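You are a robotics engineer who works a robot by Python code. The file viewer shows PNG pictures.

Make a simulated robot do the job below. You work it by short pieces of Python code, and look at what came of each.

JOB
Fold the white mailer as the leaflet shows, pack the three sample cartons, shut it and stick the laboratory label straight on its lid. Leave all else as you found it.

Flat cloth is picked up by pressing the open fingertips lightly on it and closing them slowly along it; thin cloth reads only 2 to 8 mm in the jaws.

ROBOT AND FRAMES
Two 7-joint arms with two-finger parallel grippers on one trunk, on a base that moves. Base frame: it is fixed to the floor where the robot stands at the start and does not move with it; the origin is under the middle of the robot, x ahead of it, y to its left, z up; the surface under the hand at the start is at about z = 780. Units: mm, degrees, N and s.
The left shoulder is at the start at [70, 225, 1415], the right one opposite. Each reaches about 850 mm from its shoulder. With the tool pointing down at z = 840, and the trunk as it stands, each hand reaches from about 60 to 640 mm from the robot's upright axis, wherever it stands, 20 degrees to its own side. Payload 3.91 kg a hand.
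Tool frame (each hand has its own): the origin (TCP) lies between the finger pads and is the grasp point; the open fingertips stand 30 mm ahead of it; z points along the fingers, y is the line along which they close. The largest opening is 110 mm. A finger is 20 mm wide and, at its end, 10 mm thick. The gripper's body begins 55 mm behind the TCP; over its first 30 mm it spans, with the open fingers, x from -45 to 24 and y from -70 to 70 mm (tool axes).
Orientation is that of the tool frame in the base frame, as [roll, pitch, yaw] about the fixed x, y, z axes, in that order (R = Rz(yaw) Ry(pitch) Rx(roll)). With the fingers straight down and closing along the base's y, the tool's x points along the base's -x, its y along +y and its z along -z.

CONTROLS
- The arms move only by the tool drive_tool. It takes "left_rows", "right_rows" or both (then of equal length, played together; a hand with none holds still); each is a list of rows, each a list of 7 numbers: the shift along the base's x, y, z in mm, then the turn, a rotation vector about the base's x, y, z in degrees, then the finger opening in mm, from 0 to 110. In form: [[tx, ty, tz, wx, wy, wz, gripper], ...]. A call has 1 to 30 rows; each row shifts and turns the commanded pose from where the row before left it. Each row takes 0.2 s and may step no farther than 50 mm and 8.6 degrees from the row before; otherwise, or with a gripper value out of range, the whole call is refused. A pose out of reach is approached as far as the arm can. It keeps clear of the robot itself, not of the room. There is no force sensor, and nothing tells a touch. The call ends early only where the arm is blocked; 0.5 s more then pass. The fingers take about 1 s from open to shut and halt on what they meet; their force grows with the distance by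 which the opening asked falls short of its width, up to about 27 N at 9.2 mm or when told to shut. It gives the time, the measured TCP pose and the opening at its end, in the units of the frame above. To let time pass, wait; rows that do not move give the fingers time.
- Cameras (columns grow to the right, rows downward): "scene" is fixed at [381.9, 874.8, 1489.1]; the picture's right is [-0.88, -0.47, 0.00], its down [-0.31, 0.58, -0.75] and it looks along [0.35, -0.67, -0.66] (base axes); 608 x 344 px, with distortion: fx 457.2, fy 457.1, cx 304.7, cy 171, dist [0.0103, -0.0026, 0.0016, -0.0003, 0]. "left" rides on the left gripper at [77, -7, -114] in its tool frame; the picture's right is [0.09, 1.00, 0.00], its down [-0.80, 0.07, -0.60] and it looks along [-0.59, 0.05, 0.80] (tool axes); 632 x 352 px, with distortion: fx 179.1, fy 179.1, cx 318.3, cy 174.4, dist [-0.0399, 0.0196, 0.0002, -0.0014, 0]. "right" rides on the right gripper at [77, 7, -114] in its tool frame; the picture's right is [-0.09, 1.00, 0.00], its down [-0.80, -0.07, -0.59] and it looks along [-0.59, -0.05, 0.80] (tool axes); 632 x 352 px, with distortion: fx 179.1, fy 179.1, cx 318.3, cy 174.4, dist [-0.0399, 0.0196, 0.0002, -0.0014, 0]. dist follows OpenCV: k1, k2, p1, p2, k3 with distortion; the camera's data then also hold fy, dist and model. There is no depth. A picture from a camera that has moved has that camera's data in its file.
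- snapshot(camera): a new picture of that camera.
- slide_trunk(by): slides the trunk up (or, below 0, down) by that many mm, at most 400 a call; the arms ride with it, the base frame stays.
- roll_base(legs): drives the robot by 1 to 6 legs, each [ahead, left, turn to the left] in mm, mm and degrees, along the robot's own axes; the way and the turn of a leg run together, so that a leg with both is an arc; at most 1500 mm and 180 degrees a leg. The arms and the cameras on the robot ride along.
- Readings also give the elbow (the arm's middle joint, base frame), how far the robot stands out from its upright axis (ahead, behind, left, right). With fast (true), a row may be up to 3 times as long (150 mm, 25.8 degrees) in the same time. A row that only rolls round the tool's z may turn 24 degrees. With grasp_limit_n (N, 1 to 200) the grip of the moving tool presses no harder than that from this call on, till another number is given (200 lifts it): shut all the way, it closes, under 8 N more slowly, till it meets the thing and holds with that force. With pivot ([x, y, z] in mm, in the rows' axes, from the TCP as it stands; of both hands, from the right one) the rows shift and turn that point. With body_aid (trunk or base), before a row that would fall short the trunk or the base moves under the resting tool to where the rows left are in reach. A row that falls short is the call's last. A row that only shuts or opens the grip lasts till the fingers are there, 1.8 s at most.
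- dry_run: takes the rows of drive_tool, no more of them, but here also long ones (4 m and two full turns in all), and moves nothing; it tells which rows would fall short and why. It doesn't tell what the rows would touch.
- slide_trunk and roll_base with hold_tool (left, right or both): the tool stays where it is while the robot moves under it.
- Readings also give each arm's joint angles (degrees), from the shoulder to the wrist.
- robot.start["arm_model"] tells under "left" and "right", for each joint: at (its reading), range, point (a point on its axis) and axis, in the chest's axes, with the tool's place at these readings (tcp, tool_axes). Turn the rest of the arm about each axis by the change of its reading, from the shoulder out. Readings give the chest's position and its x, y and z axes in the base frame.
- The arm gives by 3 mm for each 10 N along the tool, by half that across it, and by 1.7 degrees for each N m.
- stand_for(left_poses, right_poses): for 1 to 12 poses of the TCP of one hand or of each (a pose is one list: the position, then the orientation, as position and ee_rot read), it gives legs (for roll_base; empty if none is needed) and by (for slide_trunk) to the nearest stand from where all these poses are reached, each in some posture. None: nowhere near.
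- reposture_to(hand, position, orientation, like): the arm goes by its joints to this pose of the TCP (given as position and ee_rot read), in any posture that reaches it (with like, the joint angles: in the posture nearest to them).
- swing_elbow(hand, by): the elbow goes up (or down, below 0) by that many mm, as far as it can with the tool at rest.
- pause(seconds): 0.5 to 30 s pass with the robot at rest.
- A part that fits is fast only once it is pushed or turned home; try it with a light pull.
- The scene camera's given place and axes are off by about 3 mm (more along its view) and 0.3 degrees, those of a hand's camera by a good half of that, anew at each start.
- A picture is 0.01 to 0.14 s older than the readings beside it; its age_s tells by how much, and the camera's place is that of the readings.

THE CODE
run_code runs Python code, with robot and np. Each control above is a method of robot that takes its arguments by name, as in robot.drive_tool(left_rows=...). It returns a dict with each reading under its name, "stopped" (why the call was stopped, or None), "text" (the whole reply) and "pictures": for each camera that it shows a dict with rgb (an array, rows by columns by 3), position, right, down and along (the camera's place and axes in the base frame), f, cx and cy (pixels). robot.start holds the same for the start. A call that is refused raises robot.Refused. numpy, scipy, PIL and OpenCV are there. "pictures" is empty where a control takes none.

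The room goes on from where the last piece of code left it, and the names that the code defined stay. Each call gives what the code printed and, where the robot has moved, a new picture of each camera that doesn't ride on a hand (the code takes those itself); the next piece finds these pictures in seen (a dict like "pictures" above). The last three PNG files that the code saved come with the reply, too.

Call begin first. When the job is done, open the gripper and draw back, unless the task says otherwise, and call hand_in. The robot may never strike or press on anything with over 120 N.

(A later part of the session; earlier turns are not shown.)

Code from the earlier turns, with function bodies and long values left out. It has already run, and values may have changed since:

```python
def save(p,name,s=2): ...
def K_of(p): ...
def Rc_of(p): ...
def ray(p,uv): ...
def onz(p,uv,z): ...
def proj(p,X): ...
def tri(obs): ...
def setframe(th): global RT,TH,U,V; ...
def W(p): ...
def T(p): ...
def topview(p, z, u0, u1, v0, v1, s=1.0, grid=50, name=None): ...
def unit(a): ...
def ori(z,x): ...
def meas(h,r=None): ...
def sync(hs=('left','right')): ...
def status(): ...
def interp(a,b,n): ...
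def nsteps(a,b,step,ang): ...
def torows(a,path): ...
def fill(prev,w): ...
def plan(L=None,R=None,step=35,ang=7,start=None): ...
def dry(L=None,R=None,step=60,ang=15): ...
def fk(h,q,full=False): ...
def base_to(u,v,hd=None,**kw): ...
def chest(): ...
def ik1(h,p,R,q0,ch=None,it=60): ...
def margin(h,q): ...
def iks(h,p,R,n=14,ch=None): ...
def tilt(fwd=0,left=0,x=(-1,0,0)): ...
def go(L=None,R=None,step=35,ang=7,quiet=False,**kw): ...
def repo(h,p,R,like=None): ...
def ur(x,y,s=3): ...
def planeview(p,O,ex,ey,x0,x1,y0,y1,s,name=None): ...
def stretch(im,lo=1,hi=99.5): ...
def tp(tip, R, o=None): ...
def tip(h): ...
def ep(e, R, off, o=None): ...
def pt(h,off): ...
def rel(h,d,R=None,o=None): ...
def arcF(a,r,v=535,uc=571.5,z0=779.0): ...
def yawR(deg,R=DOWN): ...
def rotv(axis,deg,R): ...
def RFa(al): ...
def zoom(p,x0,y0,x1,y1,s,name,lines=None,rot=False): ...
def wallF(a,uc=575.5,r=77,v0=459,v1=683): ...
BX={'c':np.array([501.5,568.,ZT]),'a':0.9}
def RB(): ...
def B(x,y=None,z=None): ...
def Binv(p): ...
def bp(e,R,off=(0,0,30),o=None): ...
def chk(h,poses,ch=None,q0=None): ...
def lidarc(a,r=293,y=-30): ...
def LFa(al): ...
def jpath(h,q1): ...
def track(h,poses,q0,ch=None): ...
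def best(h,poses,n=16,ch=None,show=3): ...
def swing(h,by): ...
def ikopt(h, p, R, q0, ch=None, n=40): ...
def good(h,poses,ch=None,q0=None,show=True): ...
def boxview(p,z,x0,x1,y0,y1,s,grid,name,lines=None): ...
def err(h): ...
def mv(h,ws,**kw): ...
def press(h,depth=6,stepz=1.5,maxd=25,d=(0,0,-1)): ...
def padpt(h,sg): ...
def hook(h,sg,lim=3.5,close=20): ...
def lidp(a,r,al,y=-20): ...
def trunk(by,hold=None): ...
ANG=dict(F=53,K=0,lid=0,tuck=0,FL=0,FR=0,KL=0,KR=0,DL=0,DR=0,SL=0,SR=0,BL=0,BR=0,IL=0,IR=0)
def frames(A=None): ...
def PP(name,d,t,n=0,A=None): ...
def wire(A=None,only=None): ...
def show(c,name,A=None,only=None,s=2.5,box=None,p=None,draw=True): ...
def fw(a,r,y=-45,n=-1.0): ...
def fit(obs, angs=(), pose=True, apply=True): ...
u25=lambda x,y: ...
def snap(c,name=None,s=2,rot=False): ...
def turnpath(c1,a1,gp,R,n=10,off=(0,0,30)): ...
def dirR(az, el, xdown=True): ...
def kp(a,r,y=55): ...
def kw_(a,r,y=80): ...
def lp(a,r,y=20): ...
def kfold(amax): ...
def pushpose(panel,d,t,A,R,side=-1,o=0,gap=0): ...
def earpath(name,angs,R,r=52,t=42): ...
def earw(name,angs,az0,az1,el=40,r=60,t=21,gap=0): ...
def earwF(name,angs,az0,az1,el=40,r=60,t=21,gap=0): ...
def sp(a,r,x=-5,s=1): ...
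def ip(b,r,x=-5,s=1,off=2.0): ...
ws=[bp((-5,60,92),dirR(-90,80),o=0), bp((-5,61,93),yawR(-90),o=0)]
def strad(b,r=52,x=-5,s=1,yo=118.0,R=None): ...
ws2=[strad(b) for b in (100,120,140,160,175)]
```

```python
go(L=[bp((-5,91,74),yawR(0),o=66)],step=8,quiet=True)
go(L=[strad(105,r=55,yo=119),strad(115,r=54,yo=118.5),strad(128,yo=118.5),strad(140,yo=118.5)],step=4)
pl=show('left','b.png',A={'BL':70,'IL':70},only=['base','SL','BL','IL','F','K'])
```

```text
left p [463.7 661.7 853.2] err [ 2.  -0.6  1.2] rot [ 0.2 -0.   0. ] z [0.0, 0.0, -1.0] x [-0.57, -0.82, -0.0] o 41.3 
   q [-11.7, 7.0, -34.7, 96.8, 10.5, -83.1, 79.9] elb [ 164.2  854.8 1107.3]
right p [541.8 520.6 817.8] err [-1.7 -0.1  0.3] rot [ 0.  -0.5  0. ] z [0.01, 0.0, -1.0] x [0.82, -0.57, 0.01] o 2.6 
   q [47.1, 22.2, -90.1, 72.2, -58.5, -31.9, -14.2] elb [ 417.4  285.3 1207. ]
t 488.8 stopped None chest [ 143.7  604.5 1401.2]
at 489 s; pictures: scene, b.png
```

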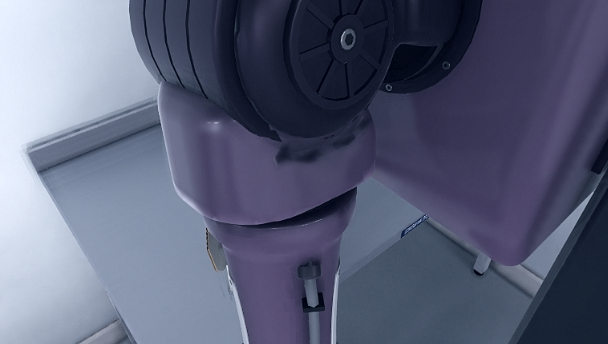

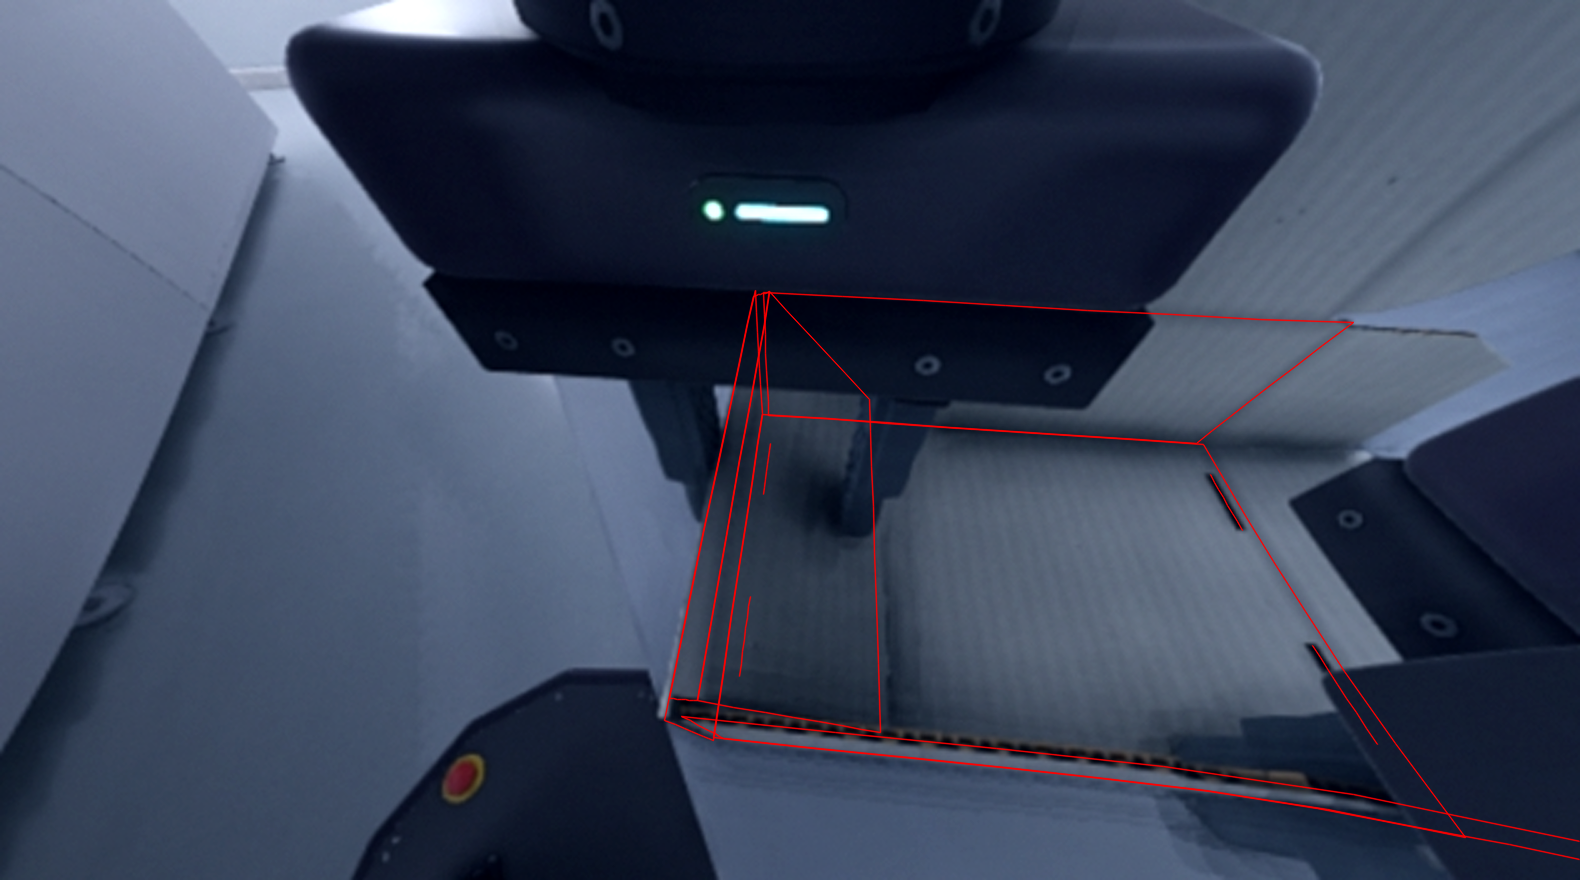

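```python
go(L=[strad(152,r=53,yo=118.5),strad(162,r=55,yo=118)],step=3)
pl=show('left','a.png',draw=False)
go(L=[bp((-5,110,22),yawR(0),o=16),bp((-5,112,20),yawR(0),o=10)],step=2,quiet=True)
go(L=[bp((-5,112.3,20),yawR(0),o=0)],grasp_limit_n=20)
pl=show('left','b.png',draw=False)
```

```text
left p [458.  666.  841.1] err [ 2.7 -0.8  2.3] rot [ 0.2 -0.1  0.1] z [0.0, 0.0, -1.0] x [-0.57, -0.82, -0.0] o 25.4 
   q [-12.8, 7.1, -34.0, 95.8, 10.3, -81.0, 79.5] elb [ 160.1  854.1 1105.9]
right p [542.8 519.6 817.9] err [-0.7 -1.1  0.4] rot [ 0.1 -0.3 -0.1] z [0.01, 0.0, -1.0] x [0.82, -0.58, 0.0] o 2.6 
   q [47.2, 22.2, -90.0, 72.0, -58.6, -31.6, -14.4] elb [ 417.4  285.3 1207. ]
t 490.4 stopped None chest [ 142.1  604.2 1402. ]
left p [455.1 666.8 840.6] err [ 4.9 -3.5 10.1] rot [-0.5 -1.1 -0.1] z [0.02, -0.01, -1.0] x [-0.58, -0.82, -0.0] o 21.5 
   q [-14.0, 7.5, -33.6, 96.6, 10.2, -79.2, 79.1] elb [ 150.   859.4 1107.7]
right p [542.7 519.8 817.9] err [-0.8 -0.9  0.4] rot [ 0.1 -0.3 -0.1] z [0.01, 0.0, -1.0] x [0.82, -0.58, 0.0] o 2.6 
   q [47.2, 22.1, -90.0, 71.8, -58.6, -31.5, -14.4] elb [ 419.   284.1 1205. ]
t 492.3 stopped None chest [ 143.1  604.6 1401.6]
at 492 s; pictures: scene, a.png, b.png
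```

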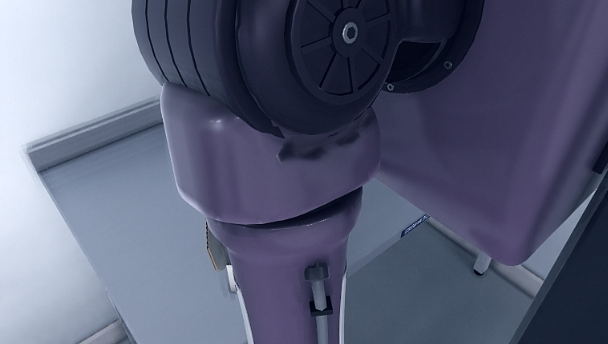

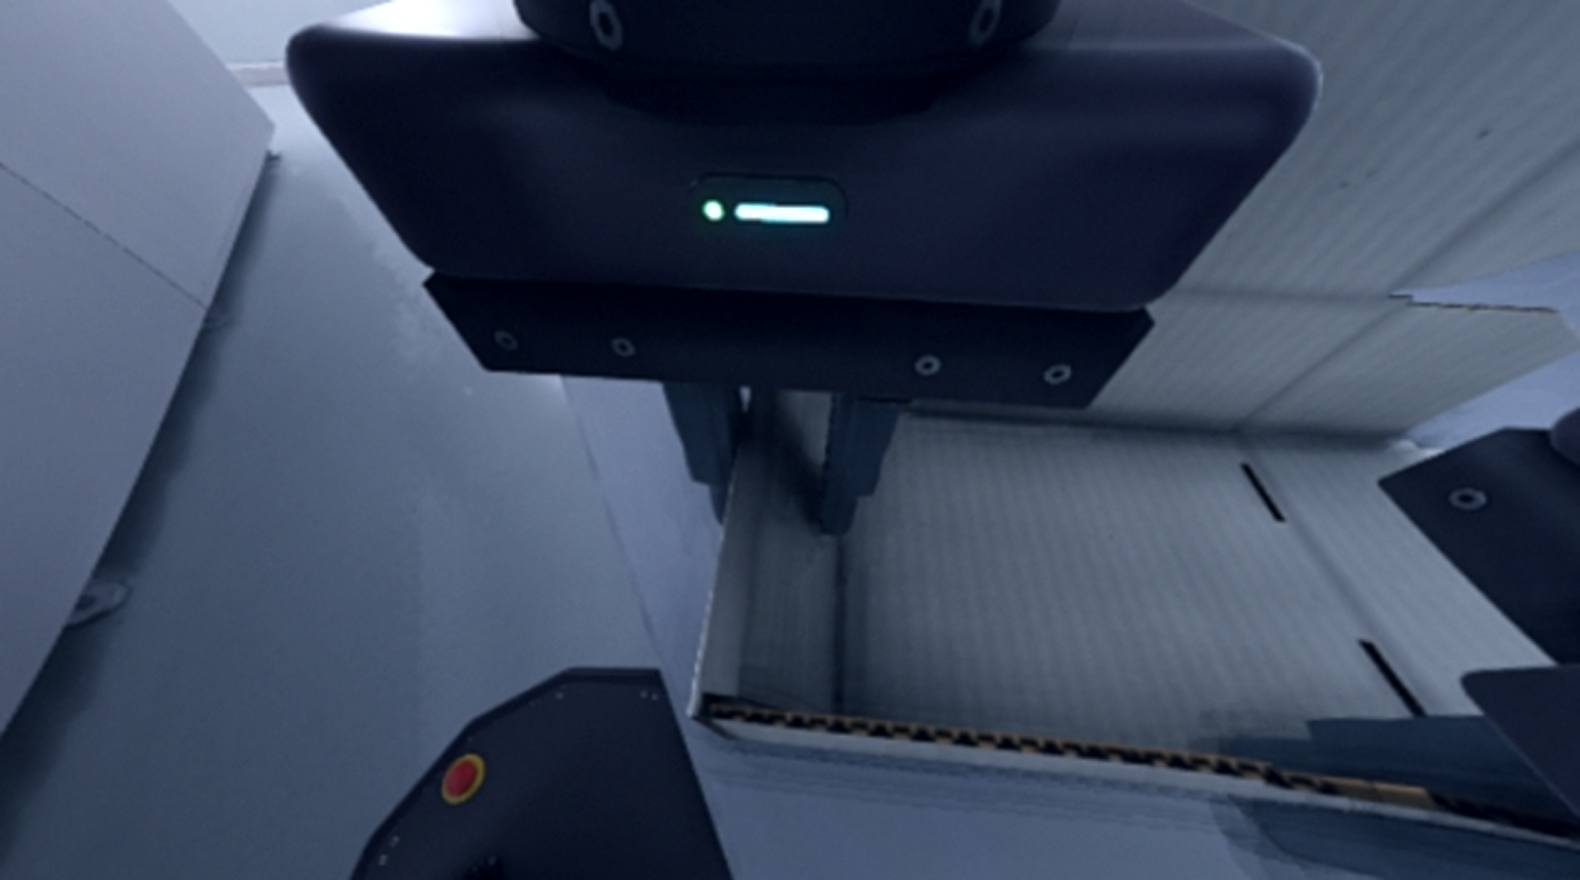

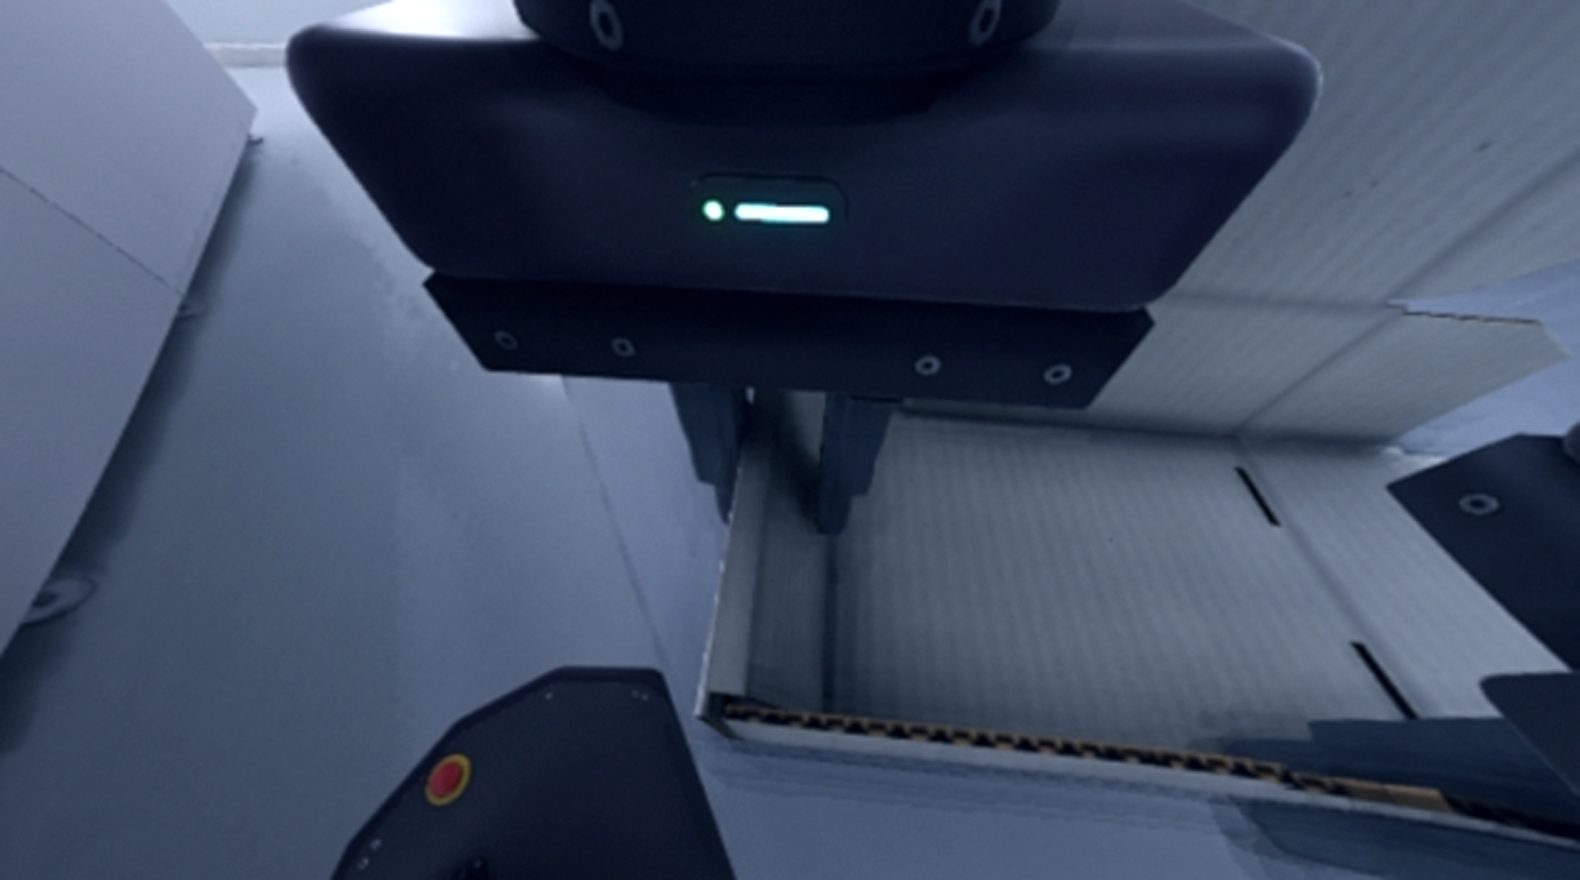

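```python
print(Binv(tip('left')))
go(L=[bp((-5,108,32),yawR(0),o=0)],step=4)
print(Binv(tip('left')))
robot.pause(seconds=0.5)
go(L=[bp((-5,109,34),yawR(0),o=0)],step=2)
print(Binv(tip('left')))
pl=snap('left')
zoom(pl,250,40,380,220,7,'b.png',None,rot=True)
```

```text
[ -5.  105.6  30.1]
left p [453.6 667.7 841.9] err [-0.  -0.1 -0.6] rot [-0.2 -0.6 -0. ] z [0.01, -0.0, -1.0] x [-0.57, -0.82, -0.0] o 21.5 
   q [-13.7, 7.7, -34.2, 96.8, 10.7, -80.2, 79.4] elb [ 153.6  858.1 1107.4]
right p [542.7 520.1 818.5] err [-0.9 -0.6  1. ] rot [0.3 0.  0.1] z [-0.0, 0.0, -1.0] x [0.82, -0.57, -0.0] o 2.6 
   q [47.2, 22.2, -89.8, 72.0, -58.9, -31.2, -14.4] elb [ 413.7  285.  1209.8]
t 493.6 stopped None chest [ 142.   605.8 1401.4]
[ -5.  107.6  31.4]
left p [453.9 668.1 843.9] err [ 1.1 -0.4 -0.6] rot [ 0.2 -0.5  0.2] z [0.01, 0.0, -1.0] x [-0.57, -0.82, -0.01] o 20.8 
   q [-13.6, 7.9, -34.4, 97.2, 10.9, -81.0, 79.5] elb [ 153.4  863.3 1106.8]
right p [542.4 519.9 819.2] err [-1.1 -0.8  1.7] rot [0.4 0.6 0.1] z [-0.01, 0.01, -1.0] x [0.82, -0.57, -0.01] o 2.6 
   q [47.2, 22.1, -89.6, 71.7, -59.4, -30.7, -14.4] elb [ 419.6  282.3 1208.6]
t 495.1 stopped None chest [ 142.4  605.7 1401.4]
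[ -4.5 107.7  33.4]
at 495 s; pictures: scene, b.png
```

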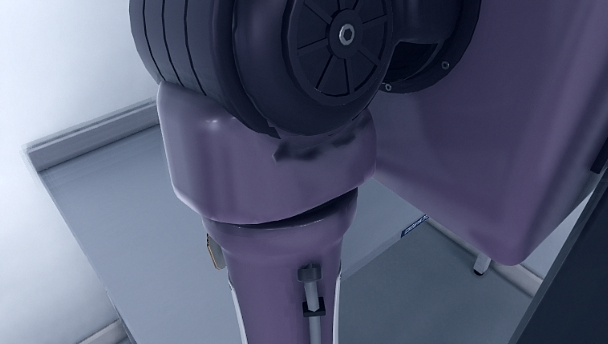

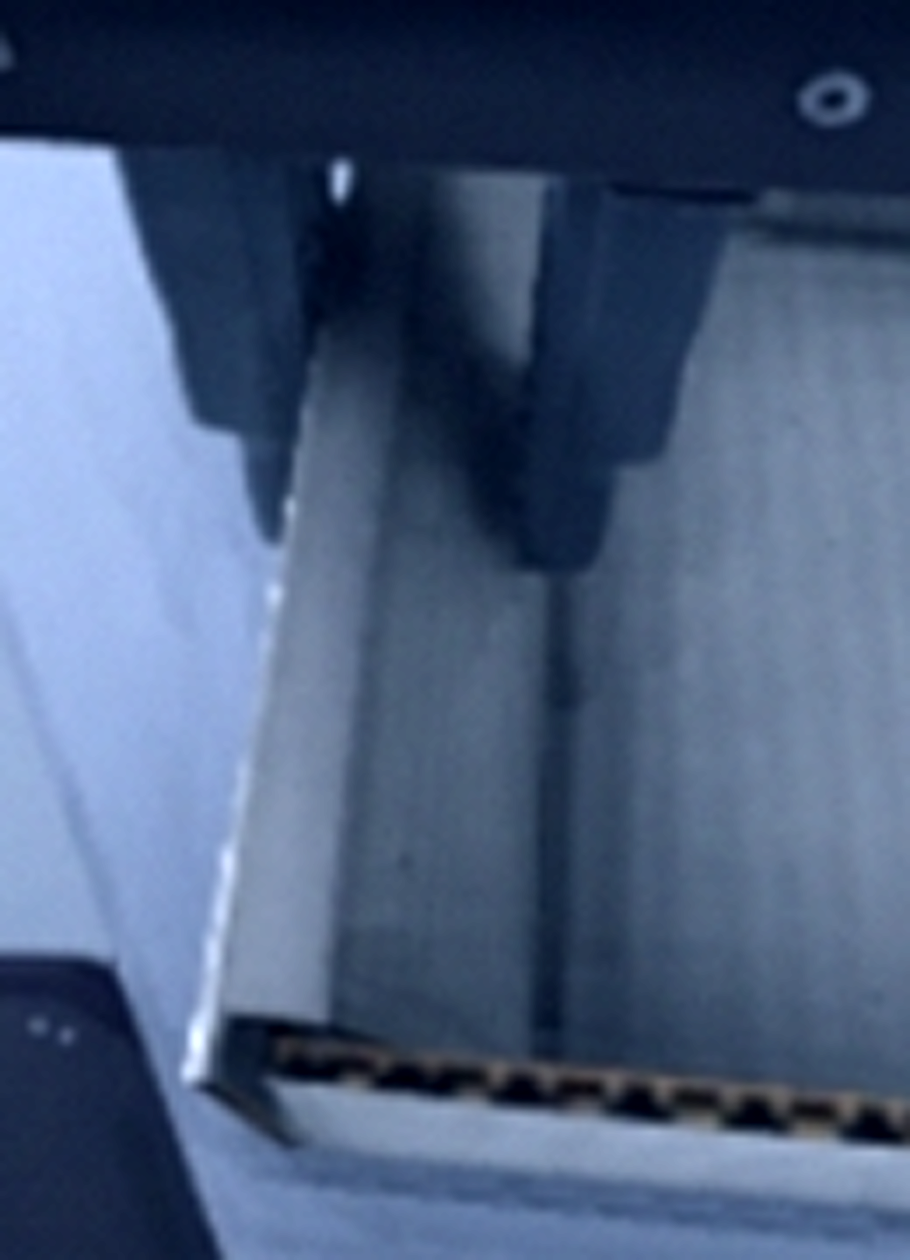

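```python
go(L=[bp((-5,107.5,31),yawR(0),o=0)],step=2,quiet=True)
go(L=[bp((-5,105,31),yawR(0),o=27),bp((-5,102,31),yawR(0),o=33)],step=1.5)
go(L=[bp((-5,101.5,11),yawR(0),o=34)],step=4)
print(Binv(tip('left')))
pl=snap('left'); zoom(pl,250,40,380,220,7,'a.png',None,rot=True)
for o in (29,24,19,14,9):
    go(L=[bp((-5,118-o/2,11),yawR(0),o=o)]*2,grasp_limit_n=200,quiet=True)
    print(o,Binv(tip('left')),meas('left')[2] if len(meas('left'))>2 else '')
status()
pl=snap('left'); zoom(pl,250,40,380,220,7,'b.png',None,rot=True)
```

```text
left p [458.6 663.3 841.9] err [ 0.1 -1.1  0.4] rot [ 0.2 -0.3  0.1] z [0.0, 0.0, -1.0] x [-0.57, -0.82, -0.01] o 33.2 
   q [-12.3, 7.0, -34.6, 95.5, 11.0, -81.0, 79.5] elb [ 162.7  856.9 1109.4]
right p [542.3 521.  818. ] err [-1.2  0.3  0.5] rot [ 0.  -0.3  0. ] z [0.0, 0.0, -1.0] x [0.82, -0.57, 0.0] o 2.6 
   q [47.2, 22.0, -89.9, 72.0, -58.8, -31.6, -14.2] elb [ 416.5  285.5 1207.7]
t 497.3 stopped None chest [ 142.5  605.7 1401.4]
left p [460.  663.  820.9] err [ 1.  -1.2 -0.6] rot [ 0.1 -0.2 -0. ] z [0.0, 0.0, -1.0] x [-0.57, -0.82, -0.0] o 36.6 
   q [-11.6, 6.5, -33.6, 91.6, 6.1, -78.2, 83.3] elb [ 166.5  854.9 1104.1]
right p [541.5 520.8 816.7] err [-2.   0.1 -0.8] rot [ 0.  -0.3  0. ] z [0.0, 0.0, -1.0] x [0.82, -0.57, 0.0] o 2.6 
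   q [47.2, 22.1, -89.9, 72.2, -58.9, -31.7, -14.0] elb [ 416.5  285.5 1207.7]
t 499.4 stopped None chest [ 143.5  605.2 1401.9]
[ -5.3 100.   10.4]
29 [ -4.5 102.6  12.1] 29.3
24 [ -3.9 105.1  12.2] 26.5
19 [ -5.8 107.   11.6] 23.0
14 [ -5.1 109.6  12.9] 17.7
9 [ -5.2 112.2  12.1] 13.1
left p [449.7 670.3 822.6] err [ 0.5 -0.7  1.1] rot [-0.3 -0.8 -0. ] z [0.01, -0.01, -1.0] x [-0.57, -0.82, -0.0] o 13.1 
   q [-13.9, 7.9, -33.3, 94.1, 6.3, -77.1, 83.1] elb [ 152.   859.8 1107.2]
right p [539.9 522.  816.9] err [-3.6  1.3 -0.6] rot [ 0.1 -0.2  0.2] z [0.0, 0.0, -1.0] x [0.82, -0.57, 0.0] o 2.6 
   q [47.1, 22.2, -90.0, 72.2, -58.8, -31.6, -14.3] elb [ 419.   287.5 1209. ]
t 503.7 stopped None chest [ 142.1  604.4 1400.7]
at 504 s; pictures: scene, a.png, b.png
```

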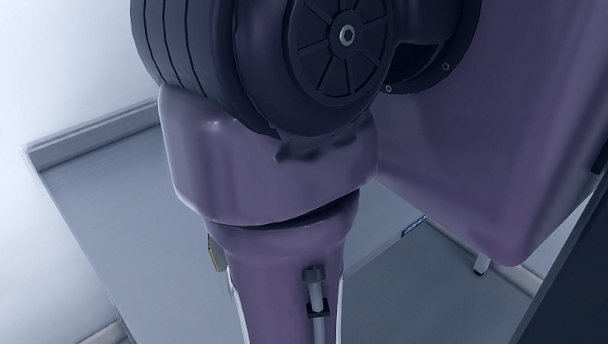

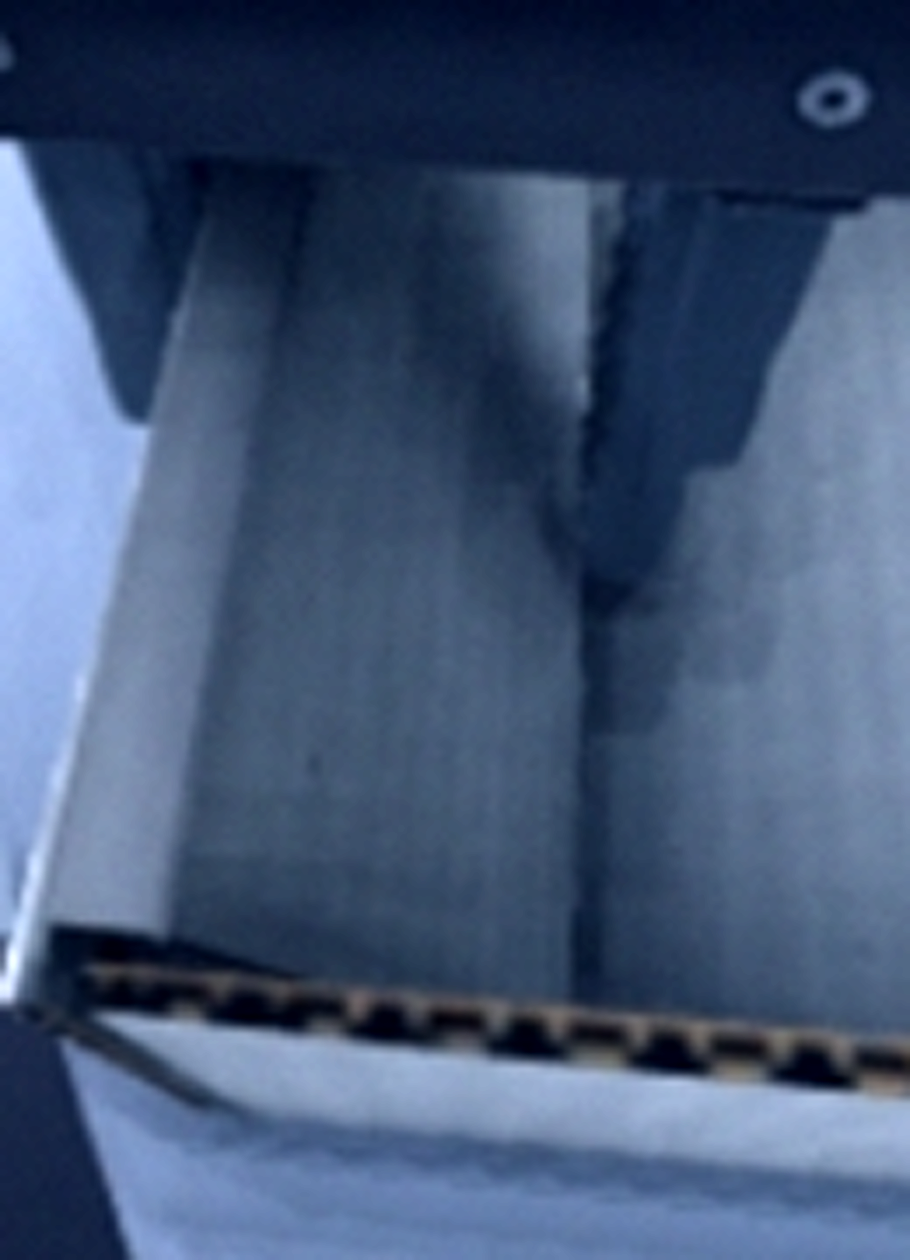

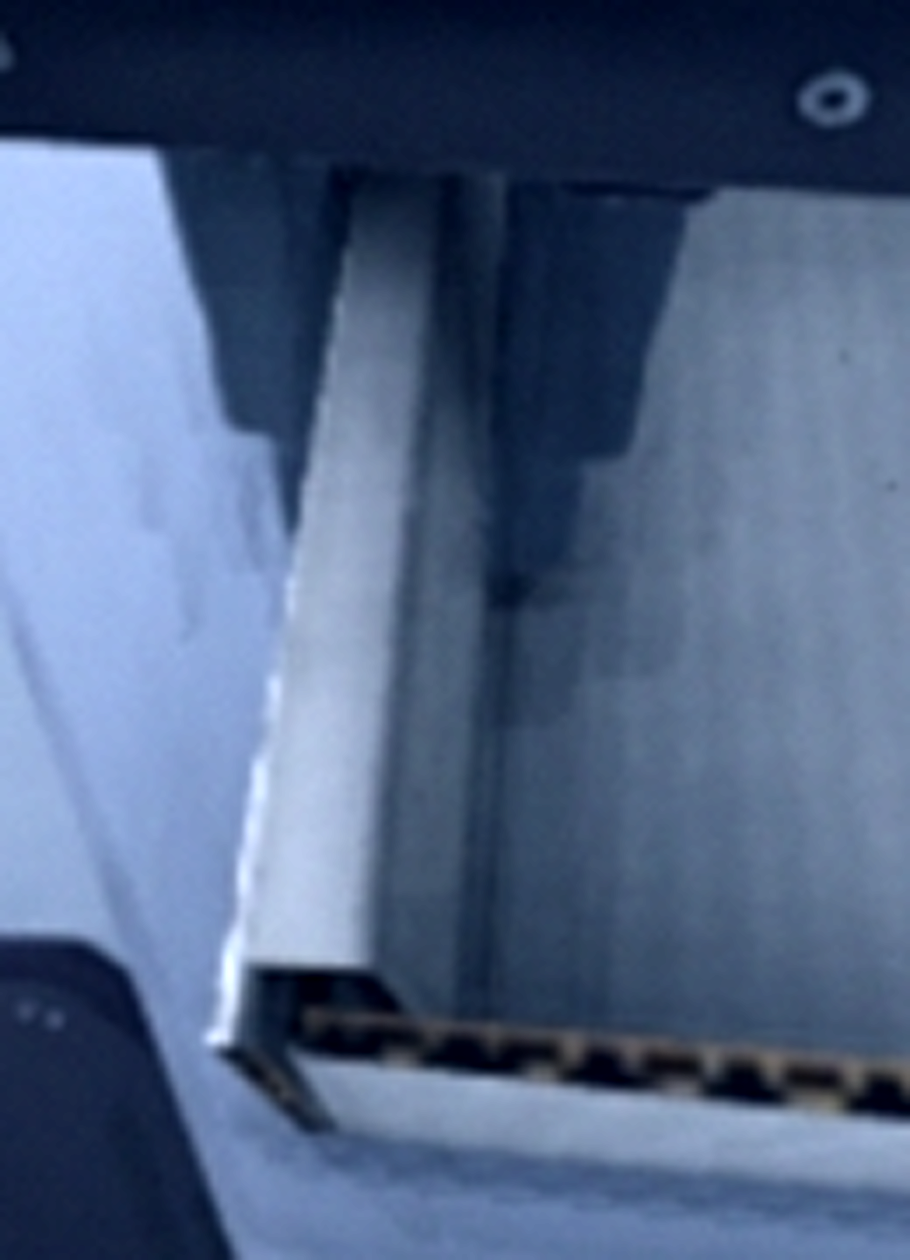

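```python
go(L=[bp((-5,112.5,11),yawR(0),o=0)]*3)
print(Binv(tip('left')))
pl=snap('left'); zoom(pl,250,40,380,220,7,'b.png',None,rot=True)
pr=show('right','c.png',only=['base','F','K'])
```

```text
left p [449.3 670.8 823.6] err [-0.7  0.3  2.1] rot [0.1 0.  0.1] z [-0.0, 0.0, -1.0] x [-0.57, -0.82, -0.0] o 8.9 
   q [-13.6, 7.7, -33.3, 93.7, 6.3, -78.0, 83.0] elb [ 153.7  859.5 1108.3]
right p [540.4 521.5 816.9] err [-3.1  0.8 -0.6] rot [ 0.  -0.1  0.1] z [0.0, 0.0, -1.0] x [0.82, -0.57, 0.0] o 2.6 
   q [47.2, 22.2, -89.9, 72.1, -58.8, -31.5, -14.3] elb [ 419.   287.5 1209. ]
t 504.4 stopped None chest [ 142.1  604.3 1400.7]
[ -5.1 113.3  13.1]
at 505 s; pictures: scene, b.png, c.png
```

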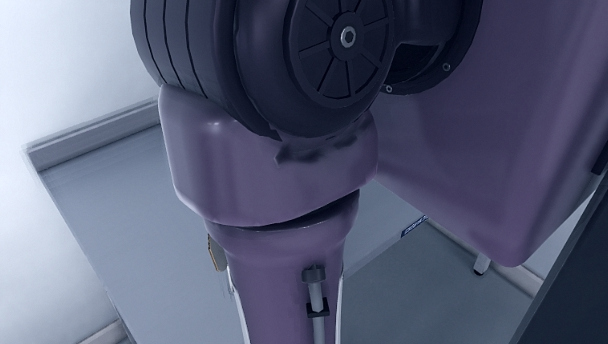

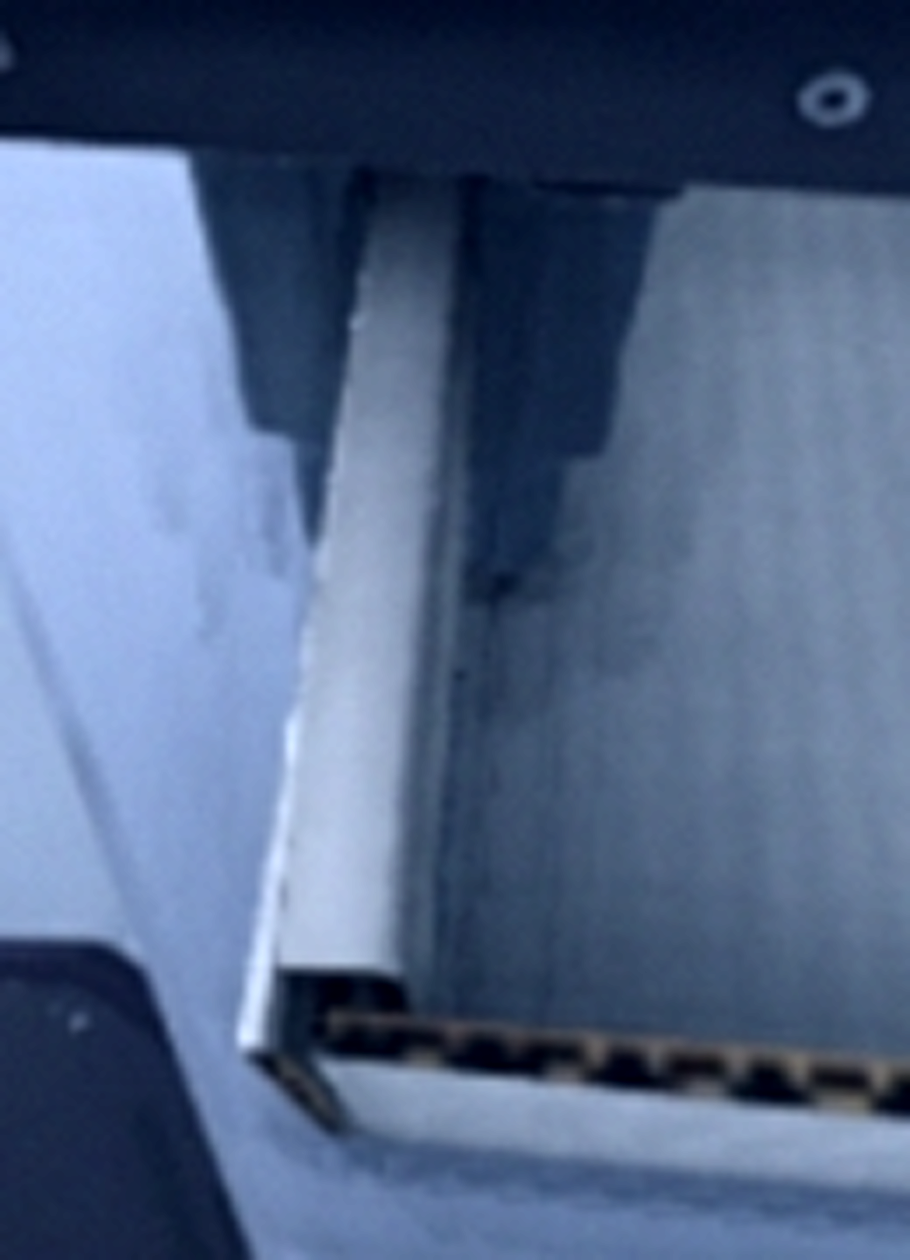

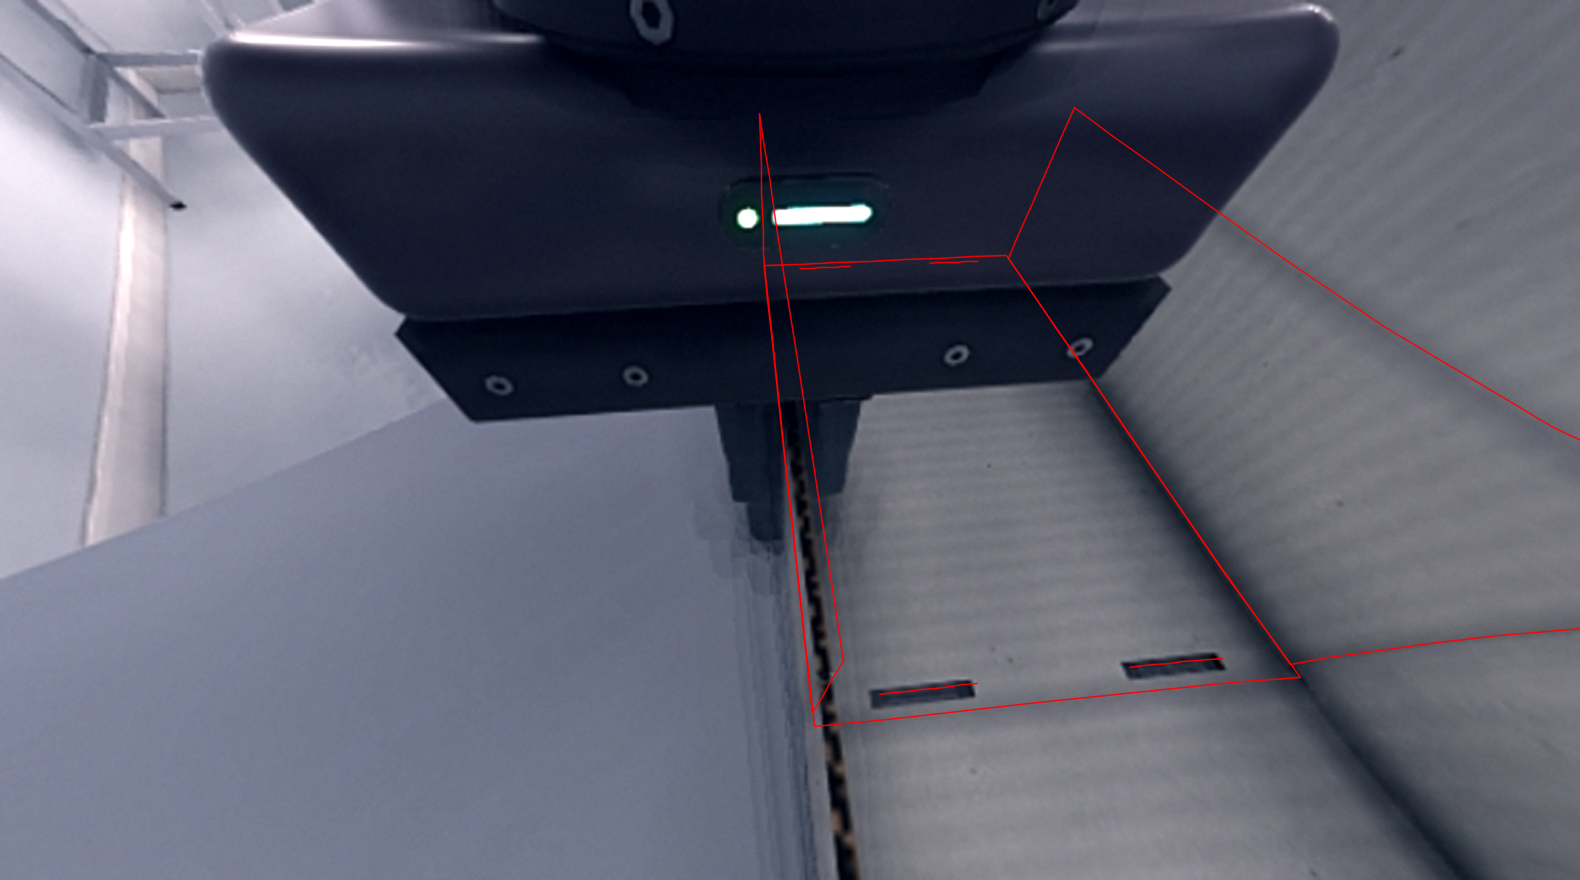

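```python
go(L=[bp((-5,112.5,11),yawR(0),o=7)]*3,quiet=True)
go(L=[bp((-5,112.5,11),yawR(0),o=10.2)]*4)
go(L=[bp((-5,110,11),yawR(0),o=16)]*2+[bp((-5,106,11),yawR(0),o=26)]*2)
pl=snap('left'); zoom(pl,250,40,380,220,7,'b.png',None,rot=True)
```

```text
left p [448.7 669.9 822.4] err [-1.2 -0.5  0.9] rot [ 0.2 -0.1  0.2] z [0.0, 0.0, -1.0] x [-0.57, -0.82, -0.0] o 10.1 
   q [-13.4, 7.8, -33.6, 93.4, 6.5, -77.8, 83.1] elb [ 156.6  858.6 1103.8]
right p [541.5 521.2 817.8] err [-2.   0.5  0.3] rot [-0.1 -0.1  0.1] z [0.0, -0.0, -1.0] x [0.82, -0.57, 0.0] o 2.6 
   q [47.2, 22.2, -89.9, 72.1, -58.9, -31.5, -14.2] elb [ 419.   287.5 1209. ]
t 506.6 stopped None chest [ 142.7  604.2 1400.6]
left p [456.4 664.9 822.2] err [ 1.1 -1.8  0.7] rot [ 0.1 -0.2 -0. ] z [0.0, 0.0, -1.0] x [-0.57, -0.82, -0.0] o 25.8 
   q [-12.4, 7.0, -33.6, 92.5, 6.5, -77.9, 83.0] elb [ 161.2  855.2 1107.1]
right p [541.7 521.2 817.8] err [-1.8  0.5  0.3] rot [-0.1 -0.1  0. ] z [0.0, -0.0, -1.0] x [0.82, -0.57, 0.0] o 2.6 
   q [47.2, 22.2, -89.9, 72.1, -59.0, -31.6, -14.1] elb [ 419.   287.5 1209. ]
t 507.6 stopped None chest [ 143.1  604.  1400.6]
at 508 s; pictures: scene, b.png
```

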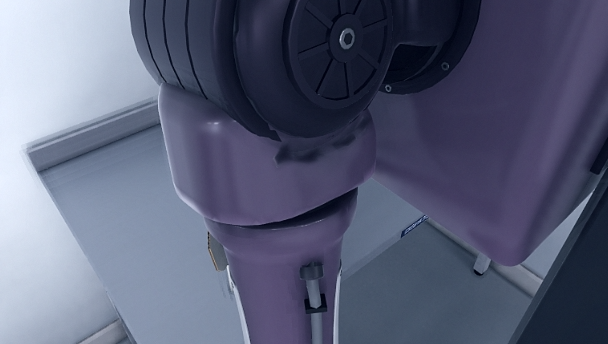

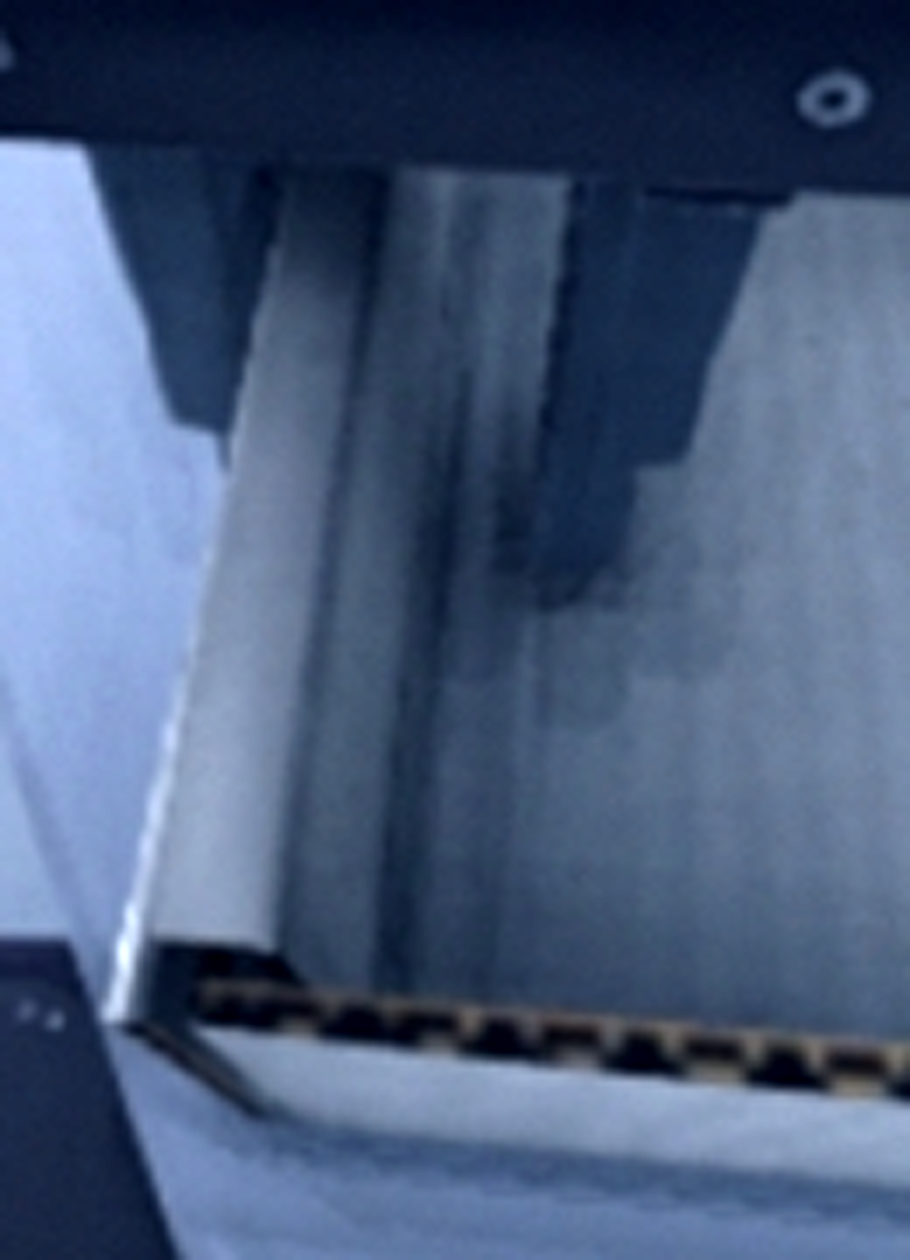

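```python
ANG.update(SL=90,BL=90,IL=90)
go(L=[bp((-5,112,11),yawR(0),o=36)]*2+[bp((-5,112,100),yawR(0),o=36)],step=15,quiet=True)
pl=show('left','a.png',only=['base','F','K','SL','BL','IL'])
go(L=[bp((-5,111,100),yawR(0),o=0)]*2,quiet=True)
for z in (84,81,79,77):
    go(L=[bp((-5,111,z),yawR(0),o=0)],step=5,quiet=True); print(z,Binv(tip('left')))
go(L=[bp((-5,111,120),yawR(0),o=0),bp((-5,85,125),yawR(0),o=60)],step=15)
pl=show('left','b.png',draw=False)
```

```text
84 [ -4.2 109.9  85.5]
81 [ -4.8 109.3  81.5]
79 [ -4.7 110.2  80.4]
77 [ -4.7 110.2  80.1]
left p [472.8 652.8 935.3] err [ 0.3 -1.9 -0.2] rot [ 0.  -0.1  0.2] z [0.0, 0.0, -1.0] x [-0.57, -0.82, -0.0] o 60.0 
   q [-9.1, 8.5, -36.7, 109.1, 9.1, -96.5, 83.6] elb [ 176.5  861.7 1104. ]
right p [541.4 521.5 817.8] err [-2.1  0.7  0.3] rot [-0.1 -0.1  0. ] z [0.0, -0.0, -1.0] x [0.82, -0.57, 0.0] o 2.6 
   q [47.2, 22.2, -89.9, 72.1, -58.9, -31.6, -14.2] elb [ 419.6  287.4 1208.1]
t 514.7 stopped None chest [ 142.9  604.3 1400.6]
at 515 s; pictures: scene, a.png, b.png
```

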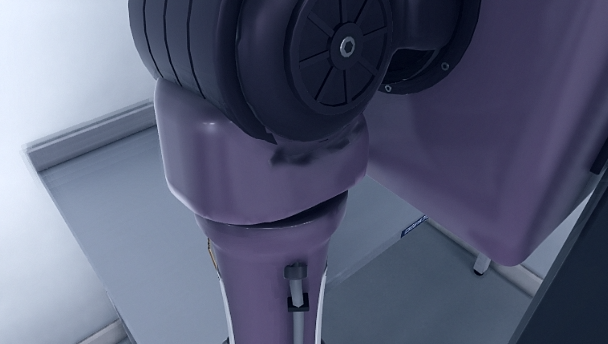

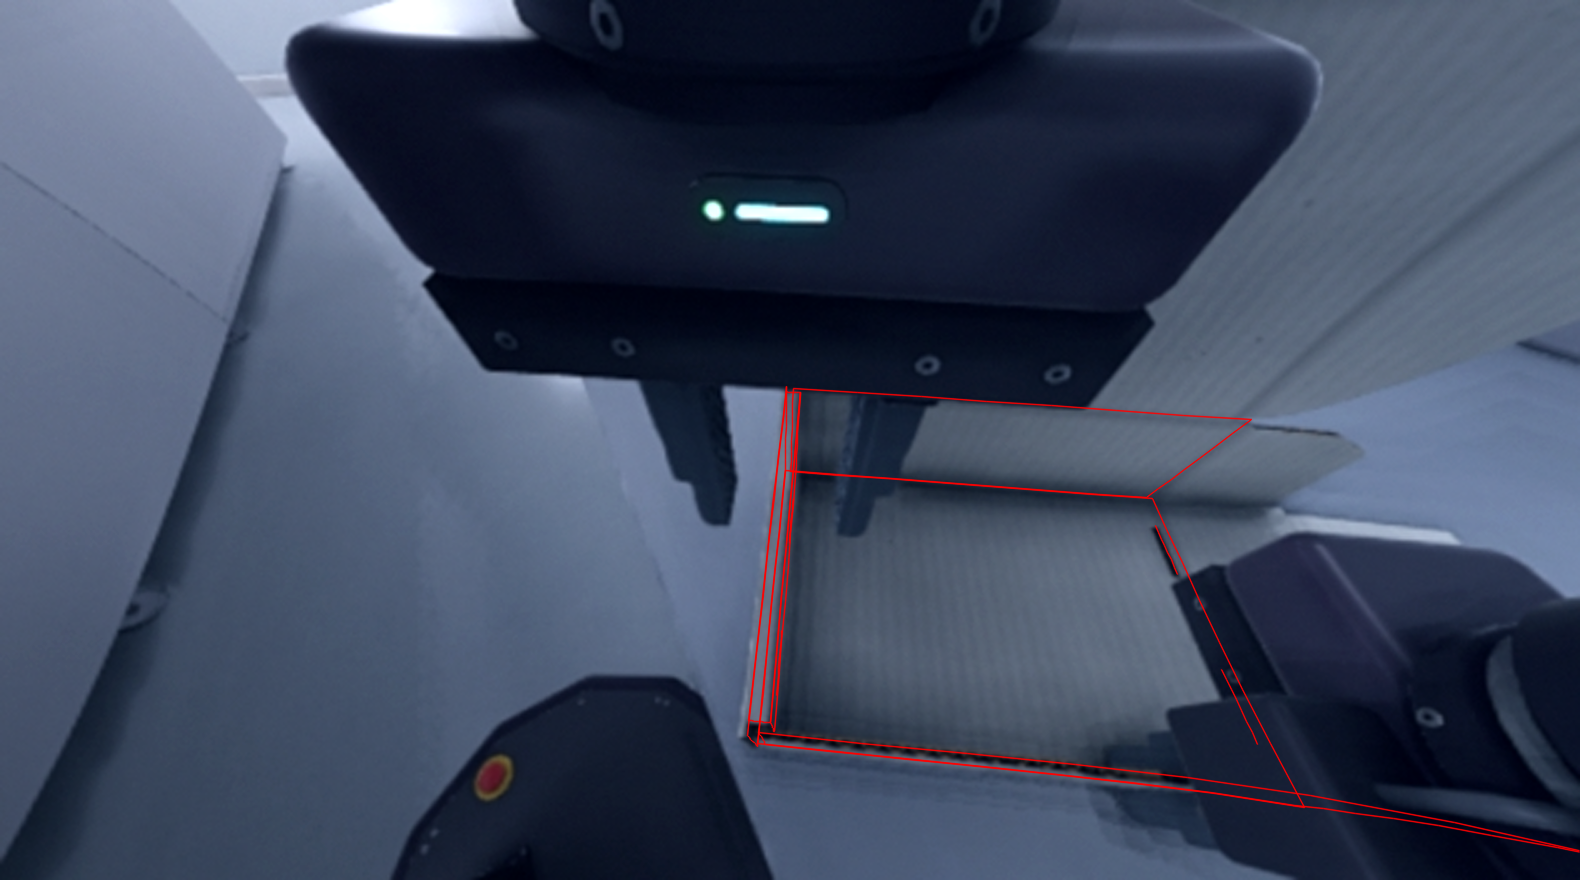

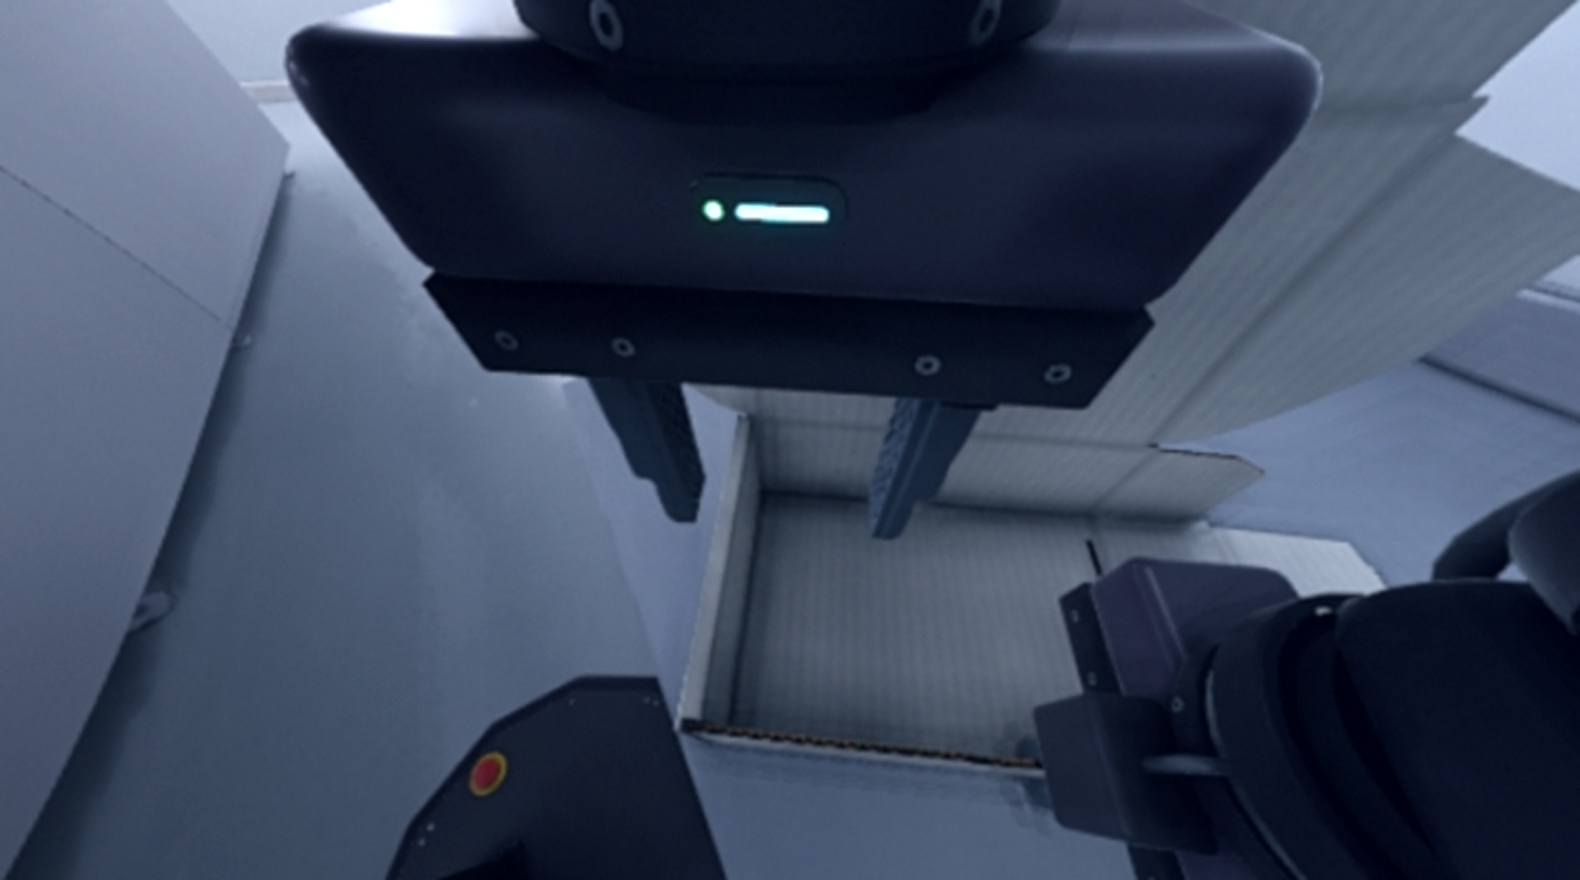

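```python
wl=[(np.array([400,720,960.]),yawR(20),60),(np.array([400,780,960.]),yawR(-40),40)]
dry(L=wl)
ws=turnpath((545,610),0,(-74,-50,7),RFa(0),n=8)
dry(R=ws)
```

```text
every row is in reach
every row is in reach
at 515 s; pictures: scene
```

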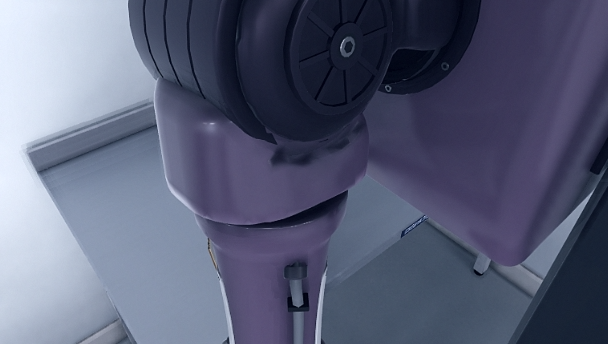

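```python
go(L=[(np.array([365,700,950.]),yawR(40),40)],quiet=True)
go(R=ws,step=12,ang=4)
BX['a']=0.0
go(R=[bp((-74,-50,7),RFa(0),o=24)]*2+[bp((-74,-50,110),RFa(0),o=24)],step=20,quiet=True)
pr=show('right','c.png')
pl=show('left','b.png')
```

```text
left p [367.6 698.5 950.3] err [ 2.6 -1.5  0.3] rot [-0.2 -0.3  0.4] z [0.01, -0.0, -1.0] x [-0.76, -0.65, -0.0] o 40.4 
   q [-27.1, 23.5, -37.2, 127.8, 6.6, -92.1, 76.9] elb [  95.9  938.9 1146.1]
right p [469.3 560.1 818.8] err [-1.7  0.1  1.3] rot [-0.2  0.1  0.1] z [-0.0, -0.0, -1.0] x [0.0, -1.0, 0.0] o 2.6 
   q [31.5, 21.0, -75.9, 80.0, -62.4, -49.2, 38.8] elb [ 365.3  291.3 1157.5]
t 519.6 stopped None chest [ 141.5  605.1 1402.9]
at 523 s; pictures: scene, c.png, b.png
```

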